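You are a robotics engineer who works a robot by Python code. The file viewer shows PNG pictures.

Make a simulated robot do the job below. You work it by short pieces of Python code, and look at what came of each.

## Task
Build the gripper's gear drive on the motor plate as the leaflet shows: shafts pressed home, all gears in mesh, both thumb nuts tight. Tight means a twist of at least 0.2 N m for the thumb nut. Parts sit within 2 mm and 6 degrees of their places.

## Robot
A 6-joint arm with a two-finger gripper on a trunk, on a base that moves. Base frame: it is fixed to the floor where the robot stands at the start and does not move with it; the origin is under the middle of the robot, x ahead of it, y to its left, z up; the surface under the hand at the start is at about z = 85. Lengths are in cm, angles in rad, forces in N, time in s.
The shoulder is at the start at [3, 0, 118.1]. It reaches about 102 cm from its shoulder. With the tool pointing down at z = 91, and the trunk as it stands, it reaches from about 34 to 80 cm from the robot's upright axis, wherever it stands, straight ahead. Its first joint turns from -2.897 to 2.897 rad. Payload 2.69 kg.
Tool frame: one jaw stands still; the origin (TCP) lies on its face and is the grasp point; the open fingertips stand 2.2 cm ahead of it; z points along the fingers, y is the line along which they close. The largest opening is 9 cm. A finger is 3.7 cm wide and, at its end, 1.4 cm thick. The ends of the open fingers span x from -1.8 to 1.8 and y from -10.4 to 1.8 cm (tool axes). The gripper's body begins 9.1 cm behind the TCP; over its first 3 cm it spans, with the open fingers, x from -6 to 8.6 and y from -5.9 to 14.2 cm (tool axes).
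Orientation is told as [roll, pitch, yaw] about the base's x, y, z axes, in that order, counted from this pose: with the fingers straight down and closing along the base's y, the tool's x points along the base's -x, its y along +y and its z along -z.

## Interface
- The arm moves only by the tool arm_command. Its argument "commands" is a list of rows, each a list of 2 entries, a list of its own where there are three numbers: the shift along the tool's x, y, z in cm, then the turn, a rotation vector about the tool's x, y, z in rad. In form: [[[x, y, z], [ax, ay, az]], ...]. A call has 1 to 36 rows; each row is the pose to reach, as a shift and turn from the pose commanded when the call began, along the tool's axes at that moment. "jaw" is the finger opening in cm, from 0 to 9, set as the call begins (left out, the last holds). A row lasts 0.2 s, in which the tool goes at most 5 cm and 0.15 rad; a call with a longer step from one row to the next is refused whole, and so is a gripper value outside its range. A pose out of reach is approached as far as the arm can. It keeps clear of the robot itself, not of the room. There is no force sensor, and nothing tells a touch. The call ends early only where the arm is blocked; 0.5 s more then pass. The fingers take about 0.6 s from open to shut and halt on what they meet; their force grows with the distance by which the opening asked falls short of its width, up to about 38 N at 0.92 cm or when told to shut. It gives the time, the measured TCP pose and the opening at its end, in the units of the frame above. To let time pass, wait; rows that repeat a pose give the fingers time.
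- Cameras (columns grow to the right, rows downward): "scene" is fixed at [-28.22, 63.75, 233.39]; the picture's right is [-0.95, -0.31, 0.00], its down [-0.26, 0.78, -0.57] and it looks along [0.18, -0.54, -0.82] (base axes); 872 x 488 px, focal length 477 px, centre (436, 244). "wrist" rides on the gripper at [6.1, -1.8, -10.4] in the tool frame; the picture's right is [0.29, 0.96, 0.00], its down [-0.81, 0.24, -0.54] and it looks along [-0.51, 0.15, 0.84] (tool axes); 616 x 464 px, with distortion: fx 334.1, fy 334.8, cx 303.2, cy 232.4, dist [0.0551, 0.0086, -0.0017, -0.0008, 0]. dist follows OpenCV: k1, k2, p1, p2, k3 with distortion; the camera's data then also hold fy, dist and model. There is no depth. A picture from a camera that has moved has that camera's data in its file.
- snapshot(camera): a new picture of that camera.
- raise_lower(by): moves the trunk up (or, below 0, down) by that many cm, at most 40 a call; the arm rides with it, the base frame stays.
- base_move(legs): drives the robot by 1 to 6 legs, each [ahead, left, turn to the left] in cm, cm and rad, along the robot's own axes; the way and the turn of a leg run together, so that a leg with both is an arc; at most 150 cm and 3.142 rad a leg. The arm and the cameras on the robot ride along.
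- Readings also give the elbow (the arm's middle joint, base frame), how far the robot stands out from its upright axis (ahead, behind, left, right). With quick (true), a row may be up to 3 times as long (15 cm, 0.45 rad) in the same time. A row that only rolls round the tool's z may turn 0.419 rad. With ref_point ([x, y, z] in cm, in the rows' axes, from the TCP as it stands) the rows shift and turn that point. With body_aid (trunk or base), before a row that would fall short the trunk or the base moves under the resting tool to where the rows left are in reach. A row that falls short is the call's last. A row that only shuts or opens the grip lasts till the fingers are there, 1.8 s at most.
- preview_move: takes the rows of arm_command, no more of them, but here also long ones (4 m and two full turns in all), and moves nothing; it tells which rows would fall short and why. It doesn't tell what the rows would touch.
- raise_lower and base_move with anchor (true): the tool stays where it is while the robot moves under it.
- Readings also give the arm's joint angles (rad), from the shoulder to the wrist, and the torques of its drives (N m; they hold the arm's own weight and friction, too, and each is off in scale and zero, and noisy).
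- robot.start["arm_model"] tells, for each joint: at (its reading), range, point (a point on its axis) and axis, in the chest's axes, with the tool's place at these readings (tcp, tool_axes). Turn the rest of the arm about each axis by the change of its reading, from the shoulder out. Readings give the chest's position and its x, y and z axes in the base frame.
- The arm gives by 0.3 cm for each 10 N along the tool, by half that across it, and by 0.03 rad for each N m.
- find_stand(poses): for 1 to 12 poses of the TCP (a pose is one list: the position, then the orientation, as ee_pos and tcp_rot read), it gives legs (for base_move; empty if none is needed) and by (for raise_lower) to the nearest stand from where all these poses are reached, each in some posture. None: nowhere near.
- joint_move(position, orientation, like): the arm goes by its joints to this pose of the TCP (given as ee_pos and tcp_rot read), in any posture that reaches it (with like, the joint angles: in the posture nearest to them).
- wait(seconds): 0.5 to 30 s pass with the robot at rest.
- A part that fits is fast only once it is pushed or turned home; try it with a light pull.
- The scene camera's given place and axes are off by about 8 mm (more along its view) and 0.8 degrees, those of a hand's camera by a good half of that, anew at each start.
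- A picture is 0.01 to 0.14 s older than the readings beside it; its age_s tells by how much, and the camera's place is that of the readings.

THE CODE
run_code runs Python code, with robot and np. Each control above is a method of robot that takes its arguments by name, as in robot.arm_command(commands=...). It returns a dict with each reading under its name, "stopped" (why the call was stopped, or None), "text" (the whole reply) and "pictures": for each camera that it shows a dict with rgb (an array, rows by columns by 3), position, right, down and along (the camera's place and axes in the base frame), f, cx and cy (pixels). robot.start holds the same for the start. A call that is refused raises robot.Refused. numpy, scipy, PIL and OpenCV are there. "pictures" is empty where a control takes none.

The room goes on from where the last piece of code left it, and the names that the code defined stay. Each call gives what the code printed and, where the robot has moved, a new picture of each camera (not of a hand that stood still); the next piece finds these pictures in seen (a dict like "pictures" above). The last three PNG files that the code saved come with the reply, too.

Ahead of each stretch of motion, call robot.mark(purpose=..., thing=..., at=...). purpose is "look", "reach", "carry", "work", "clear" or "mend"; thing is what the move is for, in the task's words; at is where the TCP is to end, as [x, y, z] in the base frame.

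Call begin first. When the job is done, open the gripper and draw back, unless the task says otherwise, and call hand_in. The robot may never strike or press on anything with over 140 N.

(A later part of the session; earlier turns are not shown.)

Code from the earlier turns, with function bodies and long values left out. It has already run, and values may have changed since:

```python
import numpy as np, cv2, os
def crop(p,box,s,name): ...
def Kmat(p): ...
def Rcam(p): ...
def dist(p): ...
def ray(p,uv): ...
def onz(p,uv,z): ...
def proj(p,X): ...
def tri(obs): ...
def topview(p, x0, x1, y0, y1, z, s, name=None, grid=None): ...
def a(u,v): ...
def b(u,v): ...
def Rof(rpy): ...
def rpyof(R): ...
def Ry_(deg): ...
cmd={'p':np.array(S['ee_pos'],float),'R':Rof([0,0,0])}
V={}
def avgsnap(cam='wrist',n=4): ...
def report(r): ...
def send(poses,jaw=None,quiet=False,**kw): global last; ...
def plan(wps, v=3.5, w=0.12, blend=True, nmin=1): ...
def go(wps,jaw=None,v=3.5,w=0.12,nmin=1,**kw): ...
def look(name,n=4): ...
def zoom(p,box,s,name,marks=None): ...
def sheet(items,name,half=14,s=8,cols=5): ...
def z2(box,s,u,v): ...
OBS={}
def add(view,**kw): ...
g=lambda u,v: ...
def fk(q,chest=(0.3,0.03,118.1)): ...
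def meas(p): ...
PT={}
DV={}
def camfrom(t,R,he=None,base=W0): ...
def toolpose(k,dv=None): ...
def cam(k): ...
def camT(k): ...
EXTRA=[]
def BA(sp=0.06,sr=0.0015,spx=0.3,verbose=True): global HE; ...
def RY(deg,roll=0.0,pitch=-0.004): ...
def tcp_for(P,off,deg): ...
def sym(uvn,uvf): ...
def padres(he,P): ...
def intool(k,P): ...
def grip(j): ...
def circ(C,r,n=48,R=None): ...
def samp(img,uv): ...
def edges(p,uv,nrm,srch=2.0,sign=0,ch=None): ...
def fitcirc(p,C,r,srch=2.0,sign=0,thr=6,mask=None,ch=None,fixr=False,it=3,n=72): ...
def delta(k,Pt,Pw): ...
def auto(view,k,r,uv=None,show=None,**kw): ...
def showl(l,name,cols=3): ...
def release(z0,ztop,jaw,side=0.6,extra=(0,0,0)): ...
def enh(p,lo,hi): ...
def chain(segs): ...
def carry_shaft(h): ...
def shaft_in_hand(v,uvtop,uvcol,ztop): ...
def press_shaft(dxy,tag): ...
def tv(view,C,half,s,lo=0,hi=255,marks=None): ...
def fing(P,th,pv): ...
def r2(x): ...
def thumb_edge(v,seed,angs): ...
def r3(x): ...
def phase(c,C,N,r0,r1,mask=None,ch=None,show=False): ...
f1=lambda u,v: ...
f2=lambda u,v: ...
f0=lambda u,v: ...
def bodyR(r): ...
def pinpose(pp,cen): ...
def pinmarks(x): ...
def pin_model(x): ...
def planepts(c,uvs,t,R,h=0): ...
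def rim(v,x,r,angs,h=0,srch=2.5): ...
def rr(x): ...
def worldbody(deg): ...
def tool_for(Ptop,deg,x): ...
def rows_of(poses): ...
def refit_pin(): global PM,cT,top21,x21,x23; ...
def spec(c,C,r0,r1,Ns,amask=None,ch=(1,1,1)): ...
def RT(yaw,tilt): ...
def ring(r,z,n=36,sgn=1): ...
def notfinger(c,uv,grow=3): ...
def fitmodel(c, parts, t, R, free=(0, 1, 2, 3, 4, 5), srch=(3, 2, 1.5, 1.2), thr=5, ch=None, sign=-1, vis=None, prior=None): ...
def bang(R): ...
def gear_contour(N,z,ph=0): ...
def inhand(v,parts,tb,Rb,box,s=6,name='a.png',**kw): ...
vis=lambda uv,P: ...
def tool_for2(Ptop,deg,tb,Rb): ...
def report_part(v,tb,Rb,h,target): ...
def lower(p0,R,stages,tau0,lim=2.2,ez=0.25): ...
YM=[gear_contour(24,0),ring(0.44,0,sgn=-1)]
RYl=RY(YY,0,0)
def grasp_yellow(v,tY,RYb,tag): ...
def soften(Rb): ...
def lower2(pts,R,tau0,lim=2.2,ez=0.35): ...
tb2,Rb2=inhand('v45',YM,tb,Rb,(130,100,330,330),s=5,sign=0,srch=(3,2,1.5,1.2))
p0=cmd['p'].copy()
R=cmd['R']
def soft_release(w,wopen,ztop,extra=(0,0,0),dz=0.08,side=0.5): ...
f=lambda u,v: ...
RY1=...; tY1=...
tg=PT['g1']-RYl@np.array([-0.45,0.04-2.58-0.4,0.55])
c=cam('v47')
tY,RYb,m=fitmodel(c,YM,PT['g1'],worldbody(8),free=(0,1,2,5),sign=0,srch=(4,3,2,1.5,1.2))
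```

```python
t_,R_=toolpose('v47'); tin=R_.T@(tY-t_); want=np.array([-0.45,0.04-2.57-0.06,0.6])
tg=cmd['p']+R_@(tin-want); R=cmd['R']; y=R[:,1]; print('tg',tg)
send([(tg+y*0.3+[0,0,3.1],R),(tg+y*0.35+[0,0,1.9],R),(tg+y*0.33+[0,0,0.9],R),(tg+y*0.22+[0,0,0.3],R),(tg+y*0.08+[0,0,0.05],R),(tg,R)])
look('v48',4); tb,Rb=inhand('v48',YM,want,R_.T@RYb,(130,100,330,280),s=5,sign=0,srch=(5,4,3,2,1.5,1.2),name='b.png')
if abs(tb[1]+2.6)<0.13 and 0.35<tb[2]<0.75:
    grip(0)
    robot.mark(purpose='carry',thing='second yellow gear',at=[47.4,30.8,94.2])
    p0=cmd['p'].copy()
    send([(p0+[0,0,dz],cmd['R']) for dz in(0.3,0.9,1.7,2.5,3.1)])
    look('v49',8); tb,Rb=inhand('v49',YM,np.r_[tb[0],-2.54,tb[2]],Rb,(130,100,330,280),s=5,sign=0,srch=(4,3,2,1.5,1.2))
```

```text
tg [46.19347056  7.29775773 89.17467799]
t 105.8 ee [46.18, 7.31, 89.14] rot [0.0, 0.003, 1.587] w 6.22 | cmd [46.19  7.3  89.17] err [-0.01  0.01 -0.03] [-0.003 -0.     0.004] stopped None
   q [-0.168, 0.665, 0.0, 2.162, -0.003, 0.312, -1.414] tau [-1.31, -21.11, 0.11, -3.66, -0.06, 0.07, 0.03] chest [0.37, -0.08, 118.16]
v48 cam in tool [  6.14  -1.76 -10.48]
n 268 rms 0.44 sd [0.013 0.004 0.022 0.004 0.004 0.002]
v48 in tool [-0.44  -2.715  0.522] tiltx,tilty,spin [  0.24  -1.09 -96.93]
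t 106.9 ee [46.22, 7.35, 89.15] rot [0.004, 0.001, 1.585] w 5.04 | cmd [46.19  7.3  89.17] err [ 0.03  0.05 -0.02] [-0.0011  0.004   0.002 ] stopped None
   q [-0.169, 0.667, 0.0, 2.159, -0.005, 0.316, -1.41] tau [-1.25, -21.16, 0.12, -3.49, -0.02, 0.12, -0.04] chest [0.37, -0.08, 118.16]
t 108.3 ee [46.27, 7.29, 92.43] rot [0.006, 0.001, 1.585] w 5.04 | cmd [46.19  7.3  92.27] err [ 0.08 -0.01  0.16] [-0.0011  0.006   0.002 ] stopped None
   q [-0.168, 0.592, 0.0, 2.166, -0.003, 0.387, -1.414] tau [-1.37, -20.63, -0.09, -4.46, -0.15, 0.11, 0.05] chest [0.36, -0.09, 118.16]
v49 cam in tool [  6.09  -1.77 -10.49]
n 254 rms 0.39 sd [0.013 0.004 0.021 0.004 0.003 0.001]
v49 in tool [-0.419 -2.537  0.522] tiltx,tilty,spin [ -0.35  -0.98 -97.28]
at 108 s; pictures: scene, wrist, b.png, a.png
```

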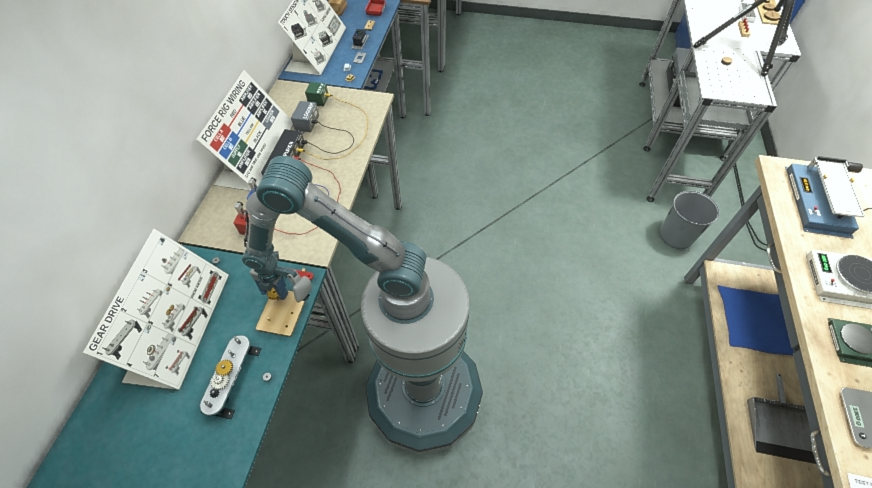

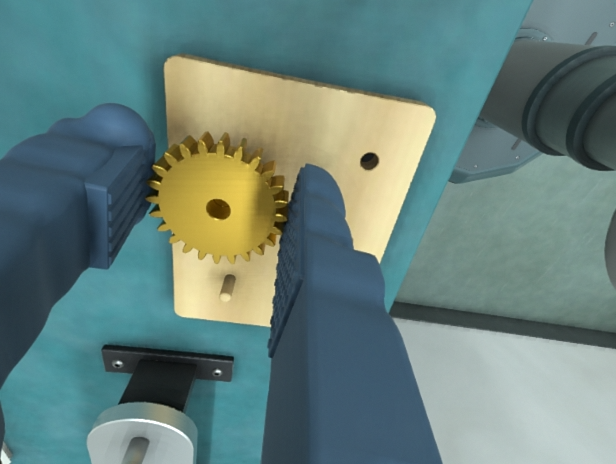

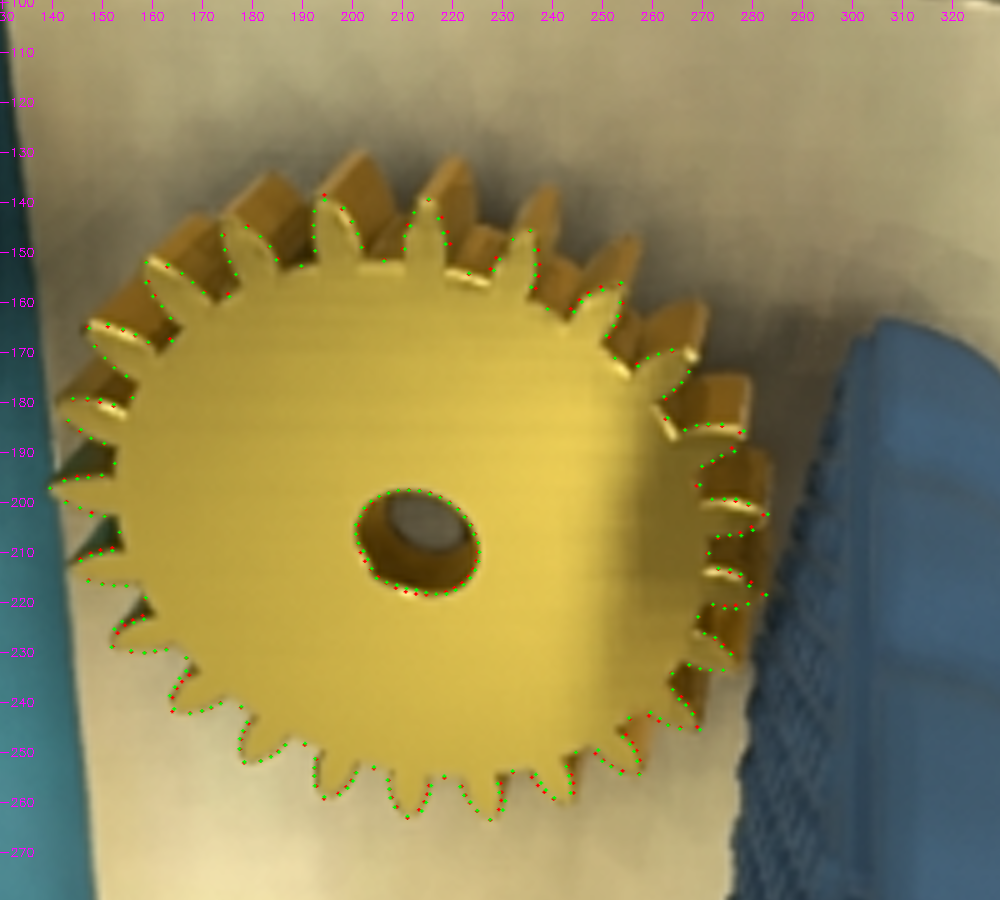

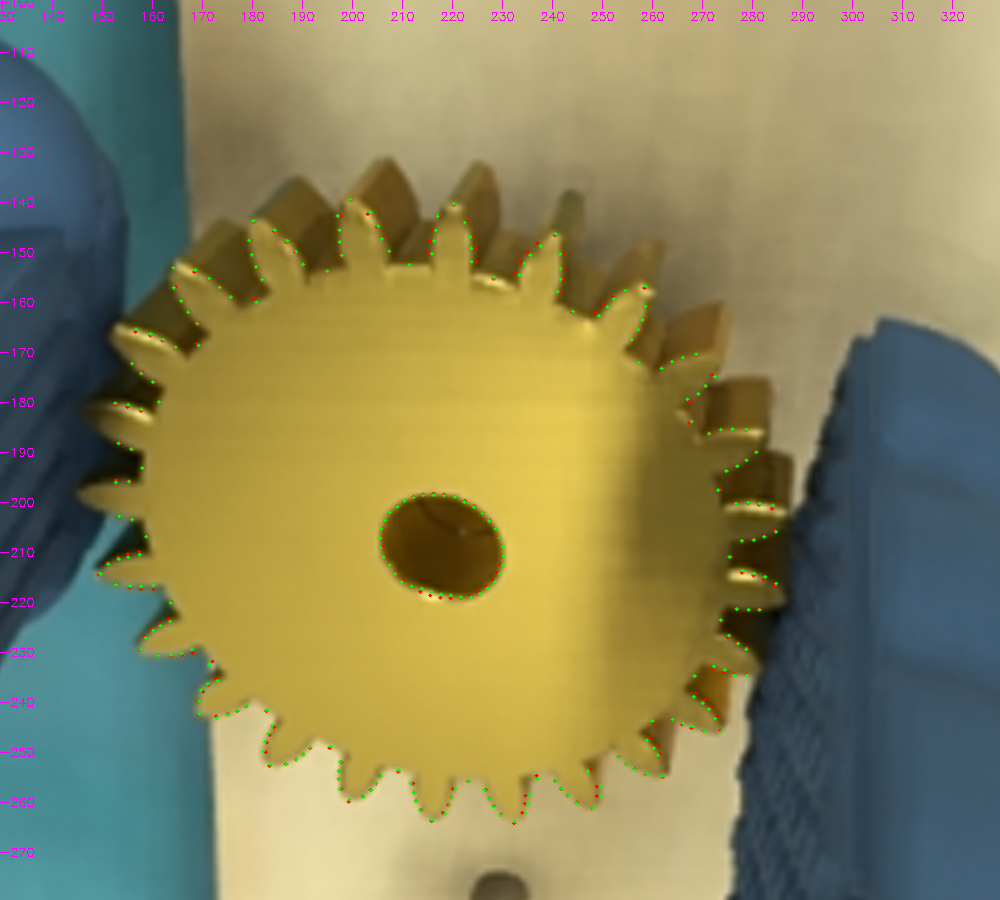

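```python
Rb=soften(Rb); BY=12.45
t1,R1=tool_for2(PT['t1']+[0,0,2.25+0.7],BY,tb,Rb); print(t1,np.degrees(rpyof(R1)))
p0=cmd['p'].copy()
go([(p0+[0.2,3,5],None),([47.1,20,100.4],R1),(t1+[0,-2.2,2.0],None),(t1+[0,-0.1,1.2],None),(t1,None)],v=3.2)
look('v50',8); c=cam('v50')
zoom(c,(130,0,360,440),3,'a.png',[proj(c,[PT[k] for k in('t1','pA','tA','pB','tB')])]);
```

```text
[47.49101352 30.82376681 98.25730923] [-0.349552    0.39070581 95.16965788]
t 111.7 ee [47.69, 30.79, 98.06] rot [-0.001, 0.007, 1.658] w 5.04 | cmd [47.49 30.82 98.26] err [ 0.2  -0.03 -0.2 ] [-0.0006  0.0051 -0.0031] stopped None
   q [-0.607, 0.63, 0.0, 1.822, -0.012, 0.688, -1.042] tau [-0.8, -24.8, 0.16, -6.72, 0.0, 0.12, -0.01] chest [0.37, 0.17, 118.09]
v50 cam in tool [  6.01  -1.88 -10.43]
at 112 s; pictures: scene, wrist, a.png
```

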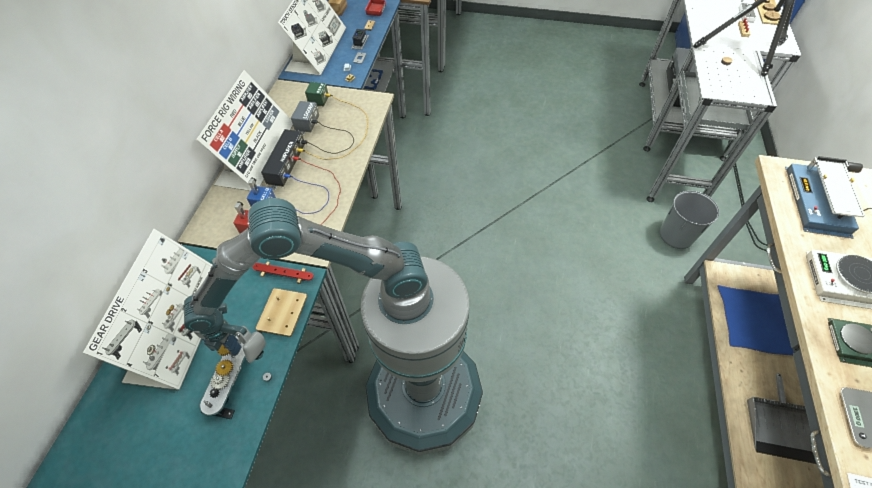

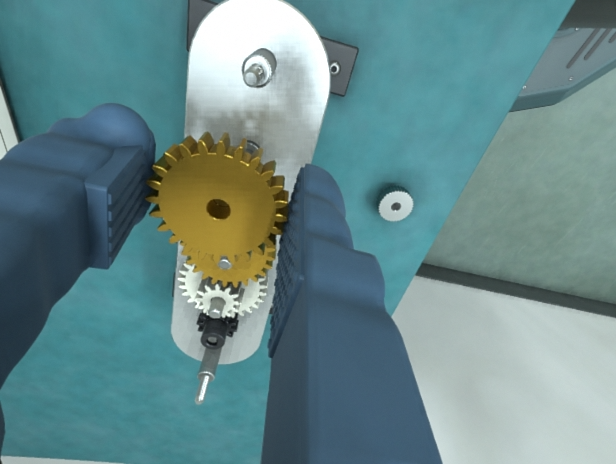

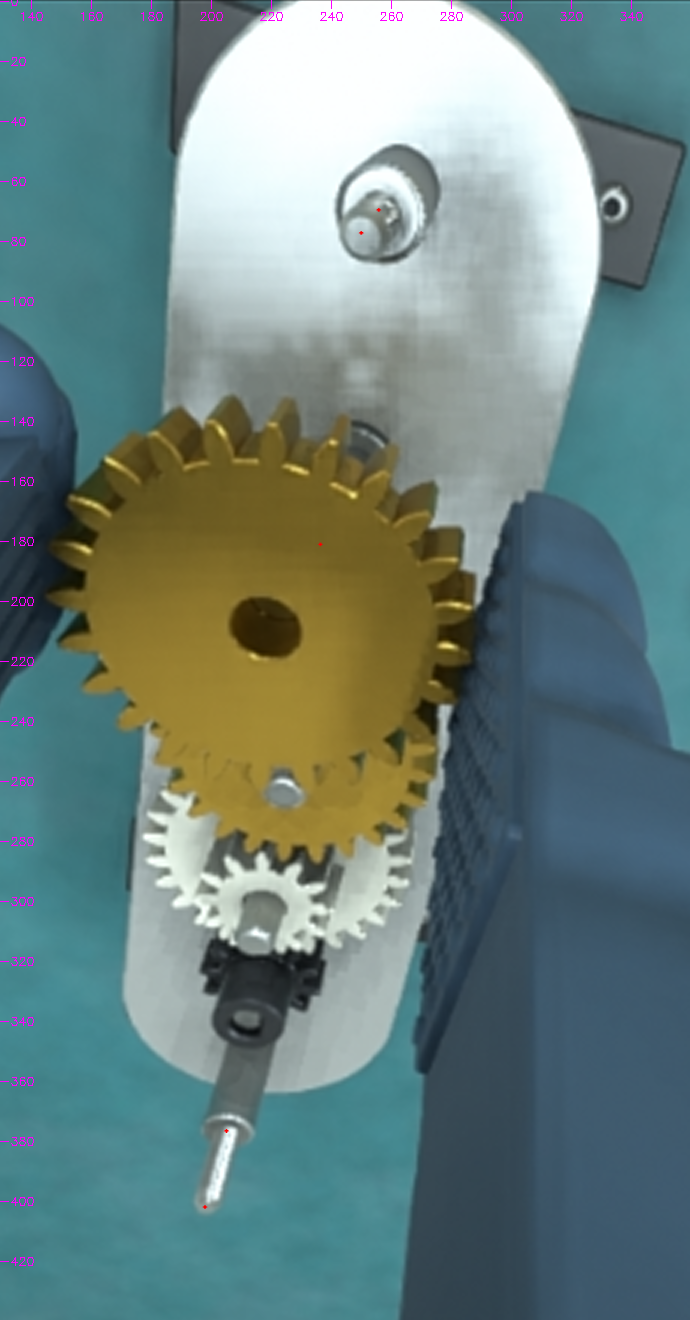

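```python
add('v50',tA=(250.2,78.0),pA=(256.2,70.2),pB=(205.6,376.4),tB=(198.4,401.5),scrA=(333.5,68.0)); auto('v50','nut1',0.33,sign=1,srch=3)
sheet([(k,V['v50'],OBS[('v50',k)]) for k in('tA','pA','pB','tB','scrA','nut1')],'c.png',half=18,s=10,cols=3)
BA(verbose=False); c=cam('v50')
for k in('pA','tA','pB','tB','t1','h1','nut1','scrA'): print(k,np.round(PT[k],2),np.round(proj(c,PT[k])[0]-OBS.get(('v50',k),np.nan),1))
tb2,Rb2=inhand('v50',YM,tb,Rb,(130,100,330,280),s=5,sign=0,srch=(2,1.5,1.2),name=None)
d=report_part('v50',tb2,soften(Rb2),2.25,PT['t1'])
```

```text
v50 nut1 r 0.35 n 72 sd 0.021 uv [395.6 206.2] off [-0.03  0.    0.  ]
cost 132.0 HE [ 0.2201  0.5381 -0.0812 -0.0031 -0.0074 -0.0029] sd [0.025  0.0303 0.1833 0.0009 0.0008 0.0009]
pA [50.55 27.06 93.9 ] [-0.  0.]
tA [50.55 27.08 95.7 ] [ 0.1 -0. ]
pB [47.95 47.11 93.9 ] [-0.1 -0.1]
tB [47.95 47.11 95.71] [-0.   0.1]
t1 [49.98 31.47 94.8 ] [nan nan]
h1 [50.   31.43 91.13] [nan nan]
nut1 [38.74 33.07 86.52] [-0.1 -0. ]
scrA [46.79 26.48 85.88] [-0.1 -0. ]
n 236 rms 0.4 sd [0.014 0.004 0.023 0.004 0.004 0.001]
v50 in tool [-0.411 -2.534  0.512] tiltx,tilty,spin [ -0.12  -1.01 -97.2 ]
DV [ 0.021 -0.021  0.02   0.001 -0.001 -0.001] axis [-6.e-04 -3.e-04 -1.e+00] ang 12.13 bottom [50.236 31.438 95.328] delta [-0.254  0.029 -0.531]
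at 112 s; pictures: c.png
```

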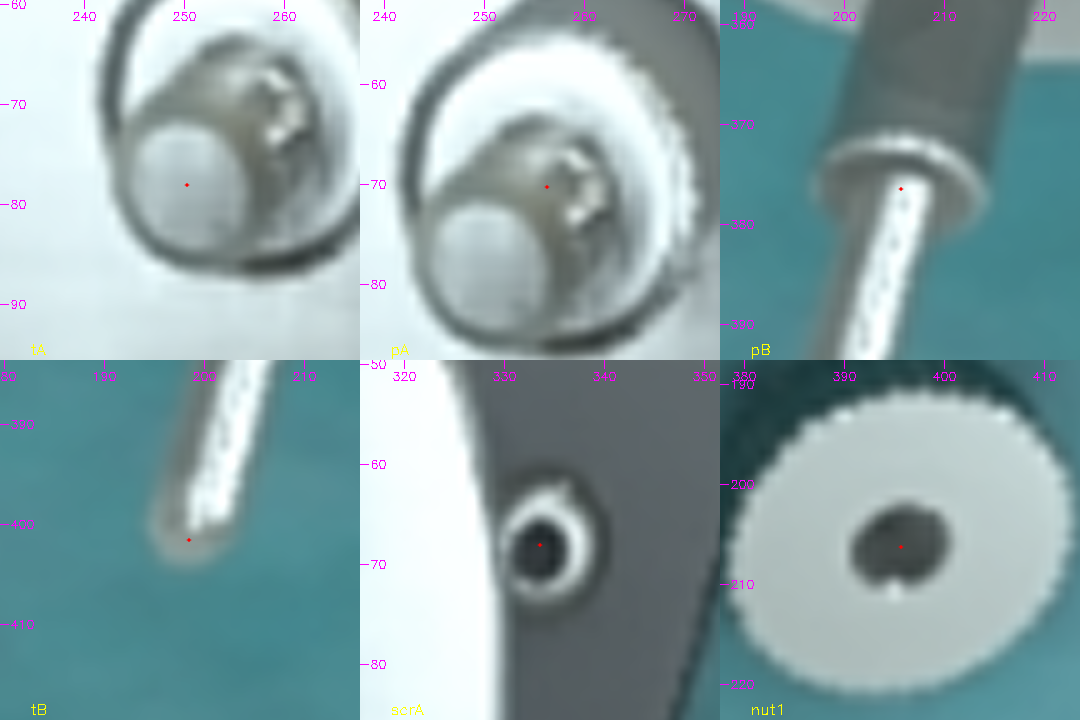

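```python
def track(vnew,vold,keys,h=9,srch=30):
    out={}
    A=V[vold]['img'].mean(2); B=V[vnew]['img'].mean(2); co=cam(vold); cn=cam(vnew)
    for k in keys:
        # warp the old patch into the new view through the point's horizontal plane, then align
        u0=OBS[(vold,k)]; X=onz(co,u0,PT[k][2]); un=proj(cn,X)[0]
        g=np.stack(np.meshgrid(np.arange(-h,h+1),np.arange(-h,h+1)),-1).reshape(-1,2)+un
        Xs=np.array([onz(cn,q,PT[k][2]) for q in g]); T=samp(A,proj(co,Xs).reshape(2*h+1,2*h+1,2))
        best=None; ctr=np.zeros(2)
        for step,rng in((1,6),(0.25,1),(0.06,0.25)):
            best=None
            for dx in np.arange(-rng,rng+1e-6,step):
                for dy in np.arange(-rng,rng+1e-6,step):
                    I=samp(B,(g+ctr+[dx,dy]).reshape(2*h+1,2*h+1,2)); s_=np.corrcoef(I.ravel(),T.ravel())[0,1]
                    if best is None or s_>best[0]: best=(s_,dx,dy)
            ctr=ctr+best[1:]
        print(k,np.round(ctr,2),round(best[0],3),end='; ')
        if best[0]>0.85: OBS[(vnew,k)]=un+ctr
    print()
R=cmd['R']; send([(cmd['p']+[-0.17,0.02,-0.2],R)])
look('v51',4); track('v51','v50',['tA','pB','tB','scrA','nut1']); BA(verbose=False)
d=report_part('v51',tb2,soften(Rb2),2.25,PT['t1'])
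```

```text
t 112.3 ee [47.52, 30.87, 98.0] rot [-0.001, 0.009, 1.656] w 5.04 | cmd [47.32 30.84 98.06] err [ 0.2   0.03 -0.06] [-0.0026  0.0049 -0.0051] stopped None
   q [-0.611, 0.63, 0.0, 1.831, -0.012, 0.681, -1.037] tau [-1.29, -24.81, 0.07, -6.63, -0.08, -0.01, 0.02] chest [0.37, 0.18, 118.09]
v51 cam in tool [  6.09  -1.87 -10.35]
tA [-3.32  0.24] 0.901; pB [-1.76  0.49] 0.987; tB [-1.7   0.43] 0.995; scrA [-2.38 -0.07] 0.936; nut1 [-1.26  0.05] 0.997; 
cost 134.9 HE [ 0.2188  0.5406 -0.0854 -0.0032 -0.0074 -0.0029] sd [0.0249 0.0303 0.1837 0.0009 0.0008 0.0009]
DV [-0.099 -0.04  -0.025  0.     0.    -0.001] axis [-6.0e-04 -1.8e-03 -1.0e+00] ang 12.11 bottom [49.945 31.453 95.189] delta [ 0.038  0.016 -0.387]
at 112 s; pictures: scene, wrist
```

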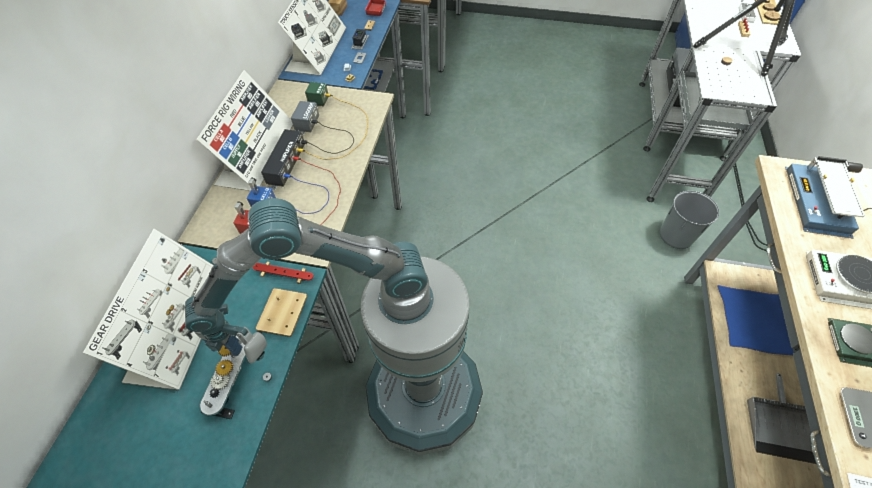

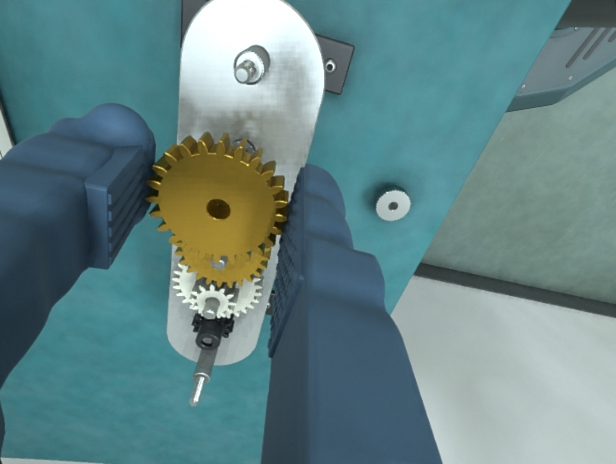

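```python
p0=cmd['p']+[0.06,0.01,0]; R=cmd['R']
ok=lower2([p0+[0,0,-dz] for dz in(0.35,0.75,1.15)],R,-25.0)
if ok: ok=lower2([p0+[0.01,-0.02,-dz] for dz in(1.7,2.3,2.8,3.2,3.55)],R,-25.3)
look('v52',6); c=cam('v52')
tb2,Rb2=inhand('v52',YM,tb,Rb,(130,100,330,330),s=5,sign=0,srch=(3,2,1.5,1.2))
track('v52','v51',['tA','pB','tB','scrA','nut1']); BA(verbose=False)
d=report_part('v52',tb2,soften(Rb2),2.25,np.r_[PT['h1'][:2],PT['h1'][2]+0.28])
```

```text
t 113.3 ee [47.4, 30.91, 96.85] rot [-0.001, 0.007, 1.656] w 5.04 | cmd [47.38 30.85 96.91] err [ 0.02  0.06 -0.06] [-0.0006  0.0051 -0.0051] stopped None
   q [-0.611, 0.649, 0.0, 1.834, -0.012, 0.658, -1.035] tau [-1.25, -25.21, 0.16, -6.28, -0.13, 0.28, 0.05] chest [0.38, 0.19, 118.09]
t 114.5 ee [47.47, 30.92, 94.56] rot [-0.001, 0.009, 1.656] w 5.04 | cmd [47.39 30.83 94.51] err [0.08 0.09 0.05] [-0.0026  0.0049 -0.0051] stopped None
   q [-0.613, 0.693, 0.0, 1.833, -0.016, 0.616, -1.031] tau [-1.93, -25.78, 0.14, -6.76, -0.04, -0.07, 0.02] chest [0.39, 0.18, 118.09]
v52 cam in tool [  6.06  -1.81 -10.44]
n 239 rms 0.46 sd [0.014 0.004 0.023 0.004 0.004 0.002]
v52 in tool [-0.398 -2.529  0.495] tiltx,tilty,spin [-1.000e-02 -4.600e-01 -9.715e+01]
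tA [-1.57  1.43] 0.876; pB [-0.63  1.61] 0.979; tB [-0.57  1.36] 0.796; scrA [-0.2   0.62] 0.947; nut1 [-0.2  0.8] 0.996; 
cost 136.2 HE [ 0.2169  0.542  -0.0872 -0.0032 -0.0074 -0.0028] sd [0.0248 0.0303 0.1838 0.0009 0.0008 0.0009]
DV [-0.015 -0.025 -0.081 -0.     0.    -0.   ] axis [ 0.0014 -0.0063 -1.    ] ang 12.04 bottom [49.948 31.505 91.753] delta [ 0.047 -0.067 -0.332]
at 115 s; pictures: scene, wrist, a.png
```

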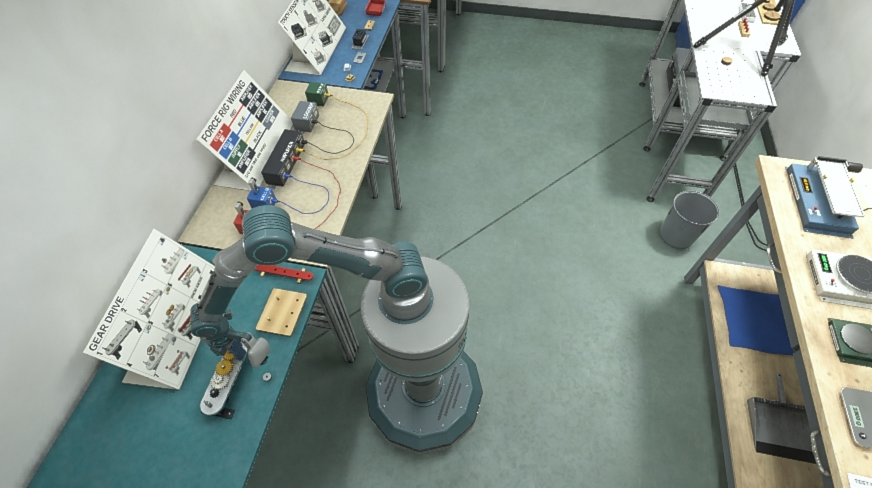

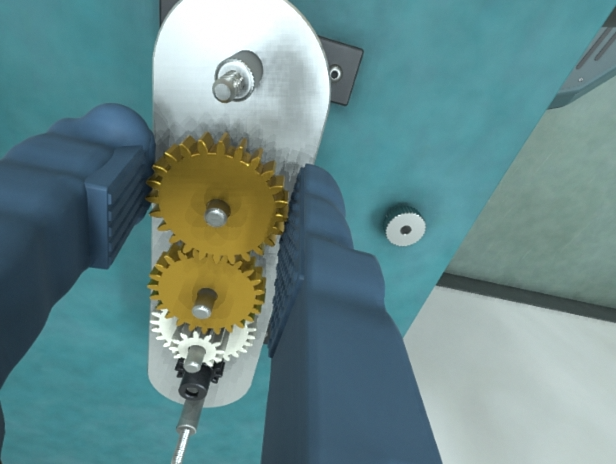

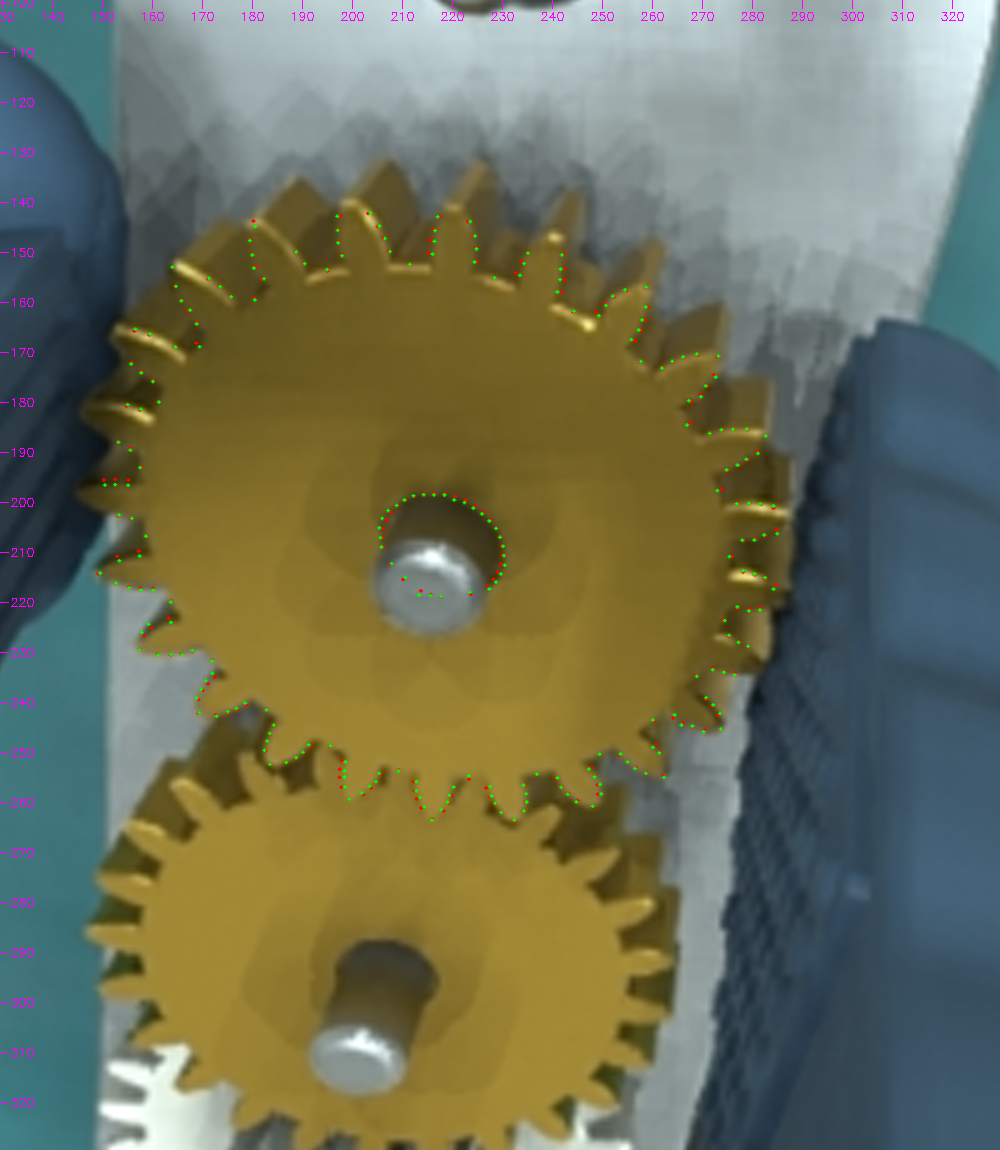

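```python
p0=cmd['p'].copy(); R=cmd['R']
r=send([(p0+[0.05,-0.06,-dz],R) for dz in(0.25,0.45)])
robot.mark(purpose='clear',thing='second yellow gear',at=[46.9,30.5,99])
soft_release(5.09,6.3,99.0,extra=(0,-0.3,0))
look('v53',8); c=cam('v53')
track('v53','v50',['tA','pB','tB','scrA','nut1']); BA(verbose=False); c=cam('v53')
zoom(c,(150,30,330,410),3.5,'a.png',[(proj(c,[np.r_[PT[k][:2],PT['t1'][2]] for k in('h1','h2','h3')]),(0,0,255))]);
sheet([(k,c,proj(c,np.r_[PT[k][:2],PT['t1'][2]])[0]) for k in('h1','h2','h3')],'b.png',half=16,s=12,cols=3)
for h,a_ in(('h1',12.1),('h2',9.9)):
    t_,R_,m=fitmodel(c,[gear_contour(24,0)],np.r_[PT[h][:2],93.68],worldbody(a_),free=(0,1,2,5),sign=0,srch=(2,1.5,1.2)); print(h,t_,bang(R_),PT[h])
```

```text
t 115.4 ee [47.49, 30.85, 94.05] rot [-0.003, 0.007, 1.658] w 5.04 | cmd [47.44 30.77 94.06] err [ 0.05  0.08 -0.01] [-0.0005  0.0031 -0.003 ] stopped None
   q [-0.611, 0.698, 0.0, 1.836, -0.014, 0.604, -1.037] tau [-0.54, -25.05, 0.21, -6.02, -0.14, -0.06, 0.06] chest [0.38, 0.19, 118.09]
t 118.6 ee [47.04, 30.42, 99.06] rot [-0.007, 0.009, 1.658] w 6.38 | cmd [46.9  30.43 99.  ] err [ 0.14 -0.01  0.06] [-0.0021 -0.0011 -0.003 ] stopped None
   q [-0.611, 0.599, 0.0, 1.852, -0.016, 0.686, -1.035] tau [-1.28, -22.84, 0.17, -6.73, -0.16, 0.16, 0.05] chest [0.35, 0.16, 118.09]
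v53 cam in tool [  6.15  -1.89 -10.42]
tA [-2.95 -2.95] 0.798; pB [-1.7  -1.32] 0.982; tB [-1.2  -1.26] 0.98; scrA [-4.82  7.23] 0.774; nut1 [-1.2  -1.57] 0.995; 
cost 139.1 HE [ 0.2152  0.5429 -0.0943 -0.0032 -0.0074 -0.0029] sd [0.0247 0.0303 0.1842 0.0008 0.0008 0.0009]
n 228 rms 0.36 sd [0.004 0.015 0.032 0.001]
h1 [49.95615902 31.46001059 93.62792539] 11.931016876534061 [49.99703407 31.4380207  91.14809218]
n 228 rms 0.28 sd [0.004 0.026 0.035 0.001]
h2 [49.36734677 36.18563805 93.71345423] 9.928454370985452 [49.37296617 36.23022499 91.15234616]
at 119 s; pictures: scene, wrist, a.png, b.png
```

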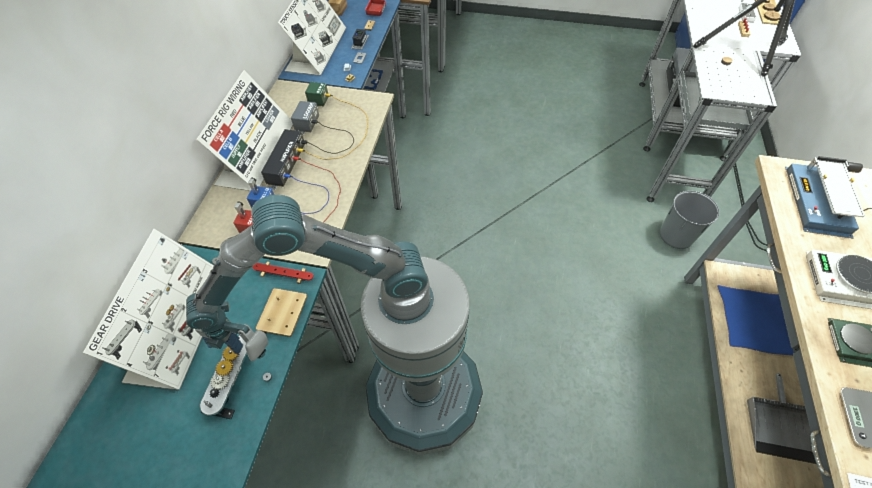

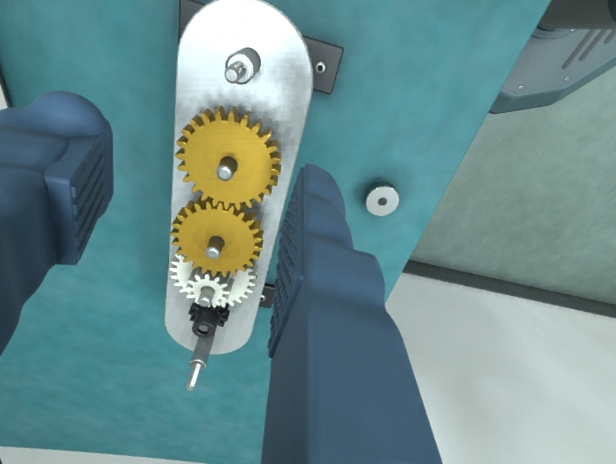

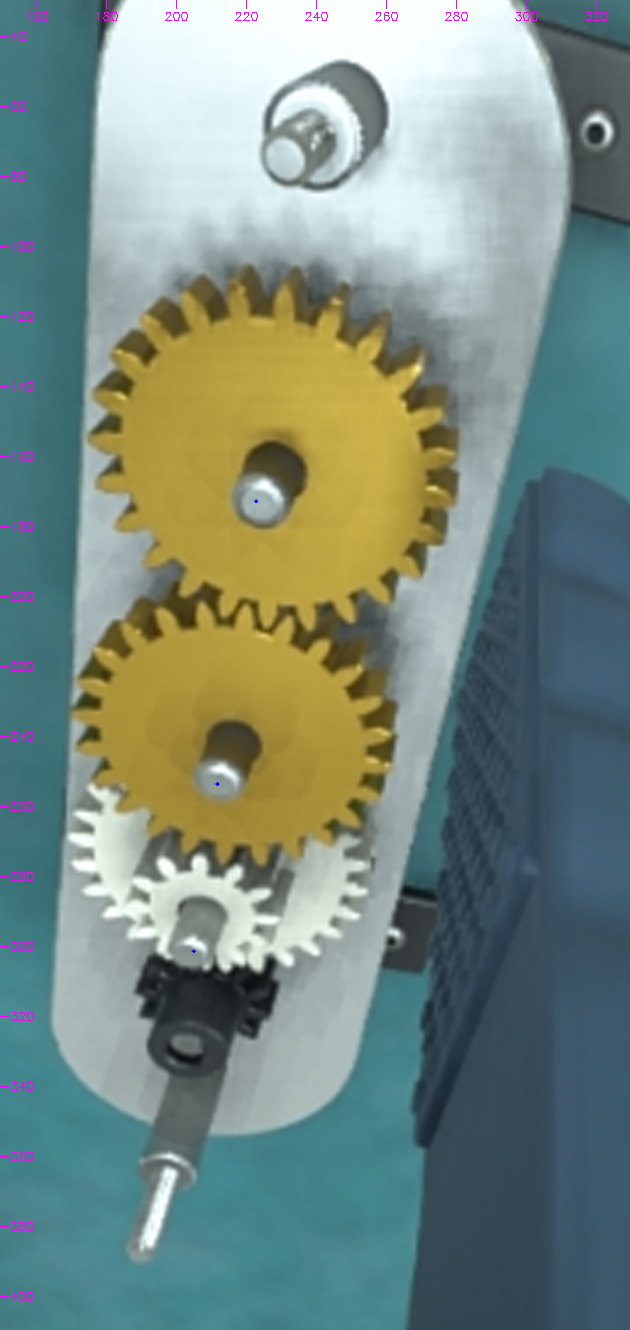

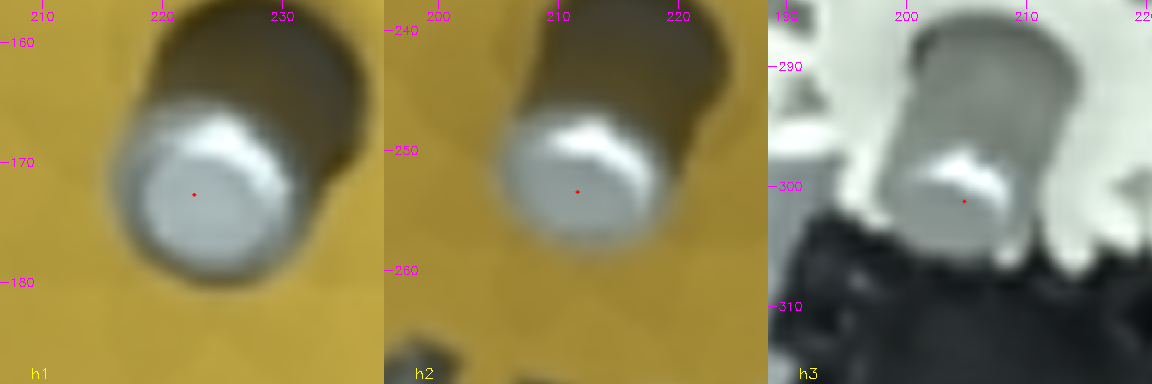

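```python
eb=PT['br4']-PT['br0']; eb[2]=0; eb/=np.linalg.norm(eb); YB=np.degrees(np.arctan2(eb[1],eb[0])); print(YB,PT['br0'],PT['br4'])
RB=RY(YB,0,0); G=PT['br0']+eb*13.7; G[2]=86.9
tg=G-RB@np.array([0,0.04-1.5-0.45,0.75]); print(tg)
robot.mark(purpose='reach',thing='bridge',at=list(tg))
ps=plan([([49,20,100],RY(70,0,0)),(tg+[-0.5,3,8.5],RY(18,0,0)),(tg+[0,0,4.3],RB)],v=3.4,w=0.125); print(len(ps))
send(ps,jaw=4.2)
look('v54',8); c=cam('v54')
zoom(c,(170,0,350,460),3,'a.png',[proj(c,[PT['br%d'%i] for i in range(5)])]);
```

```text
6.594071956329876 [42.94071476 -4.11087435 87.08025271] [62.92454008 -1.80076213 87.08009985]
[56.33075084 -0.64027877 87.65      ]
14
t 122.4 ee [56.13, -0.59, 92.03] rot [0.004, 0.003, 0.118] w 4.23 | cmd [56.33 -0.64 91.95] err [-0.2   0.05  0.08] [0.0036 0.0034 0.0029] stopped None
   q [0.01, 0.73, 0.0, 1.861, 0.007, 0.553, -0.134] tau [-1.34, -25.01, 0.15, -5.4, -0.14, -0.02, 0.06] chest [0.43, -0.05, 118.07]
v54 cam in tool [  5.9   -1.72 -10.35]
at 122 s; pictures: scene, wrist, a.png
```

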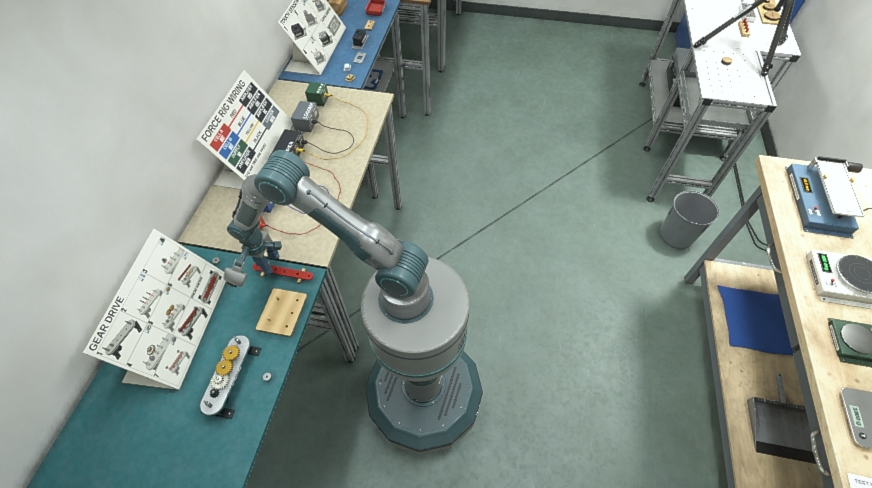

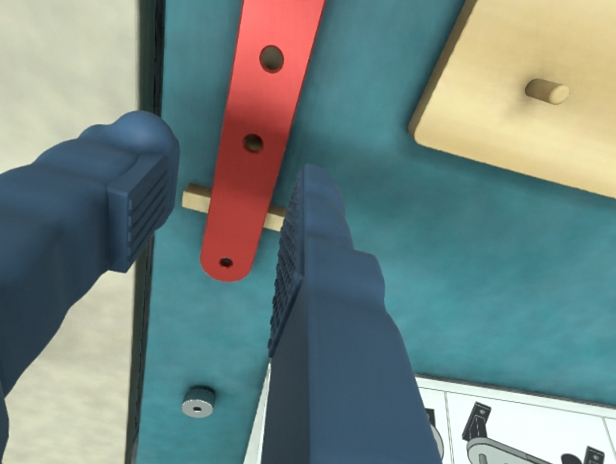

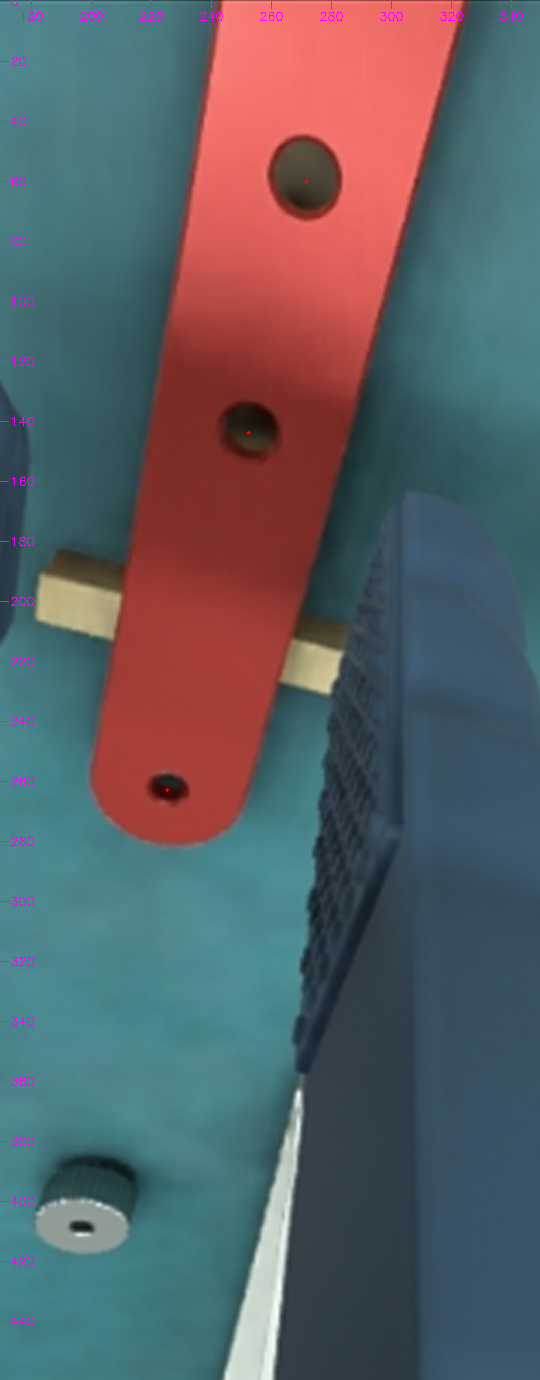

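```python
sh=[]
for k,r in(('br2',0.5),('br3',0.5),('br4',0.38)): auto('v54',k,r,sign=1,ch=[1,0,0],show=sh,srch=2.5)
add('v54',nut2=(197.0,408.6)); showl(sh,'a.png')
for v in('v0','v1'):
    for i in range(5):
        c=cam(v); k='br%d'%i; C,r,e,sd=fitcirc(c,PT[k],0.45,sign=1,ch=[1,0,0],srch=2); OBS[(v,k)]=proj(c,C)[0]
EXTRA.append(lambda he,P:(P['nut2'][2]-P['nut1'][2])/0.03)
add('v24',br4=z2((0,415),8,933,339))
BA(verbose=False)
for k in['br%d'%i for i in range(5)]+['nut2','nut1']: print(k,np.round(PT[k],2),[np.round(proj(cam(v),PT[k])[0]-OBS[(v,k)],1) for v in('v0','v1','v54','v24') if (v,k) in OBS])
print(np.round([np.linalg.norm(PT['br%d'%i]-PT['br0']) for i in range(5)],2),np.round([np.linalg.norm((PT[k]-PT['pA'])[:2]) for k in('h1','h2','h3','pB')],2))
c=cam('v54'); zoom(enh(c,0,200),(170,170,300,290),8,'b.png')
zoom(enh(c,0,200),(170,375,230,425),14,'c.png')
print([np.round(onz(c,(183,191),z),2) for z in(86.2,86.5)],np.round(onz(c,(188.7,182.5),85.1),2))
```

```text
v54 br2 r 0.497 n 72 sd 0.004 uv [271.2  59.1] off [-0.02 -0.03  0.  ]
v54 br3 r 0.449 n 67 sd 0.018 uv [252.4 143. ] off [-0.03 -0.01  0.  ]
v54 br4 r 0.345 n 71 sd 0.021 uv [225.7 262. ] off [-0.07  0.01  0.  ]
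cost 139.0 HE [ 0.2089  0.5481 -0.1066 -0.0033 -0.0073 -0.0026] sd [0.0231 0.0281 0.1771 0.0008 0.0007 0.0009]
br0 [42.96 -4.11 86.91] [array([ 0., -0.]), array([-0., -0.])]
br1 [47.32 -3.6  86.91] [array([ 0.1, -0. ]), array([-0.1, -0. ])]
br2 [52.12 -3.04 86.91] [array([ 0.1, -0. ]), array([-0. ,  0.1]), array([-0., -0.])]
br3 [55.72 -2.64 86.91] [array([-0.1, -0.2]), array([-0. , -0.2]), array([0.1, 0.1])]
br4 [63.03 -1.8  86.91] [array([0.1, 0. ]), array([-0. ,  0.1]), array([-0.1, -0. ]), array([-0.1, -0. ])]
nut2 [78.95  0.5  86.56] [array([0.2, 0.2]), array([-0.1, -0.1])]
nut1 [38.74 33.08 86.55] [array([0., 0.]), array([ 0.1, -0.1])]
[ 0.    4.38  9.22 12.84 20.2 ] [ 4.4   9.24 12.88 20.2 ]
[array([59.9 , -5.18, 86.2 ]), array([59.73, -5.13, 86.5 ])] [59.91 -5.18 85.1 ]
at 122 s; pictures: a.png, b.png, c.png
```

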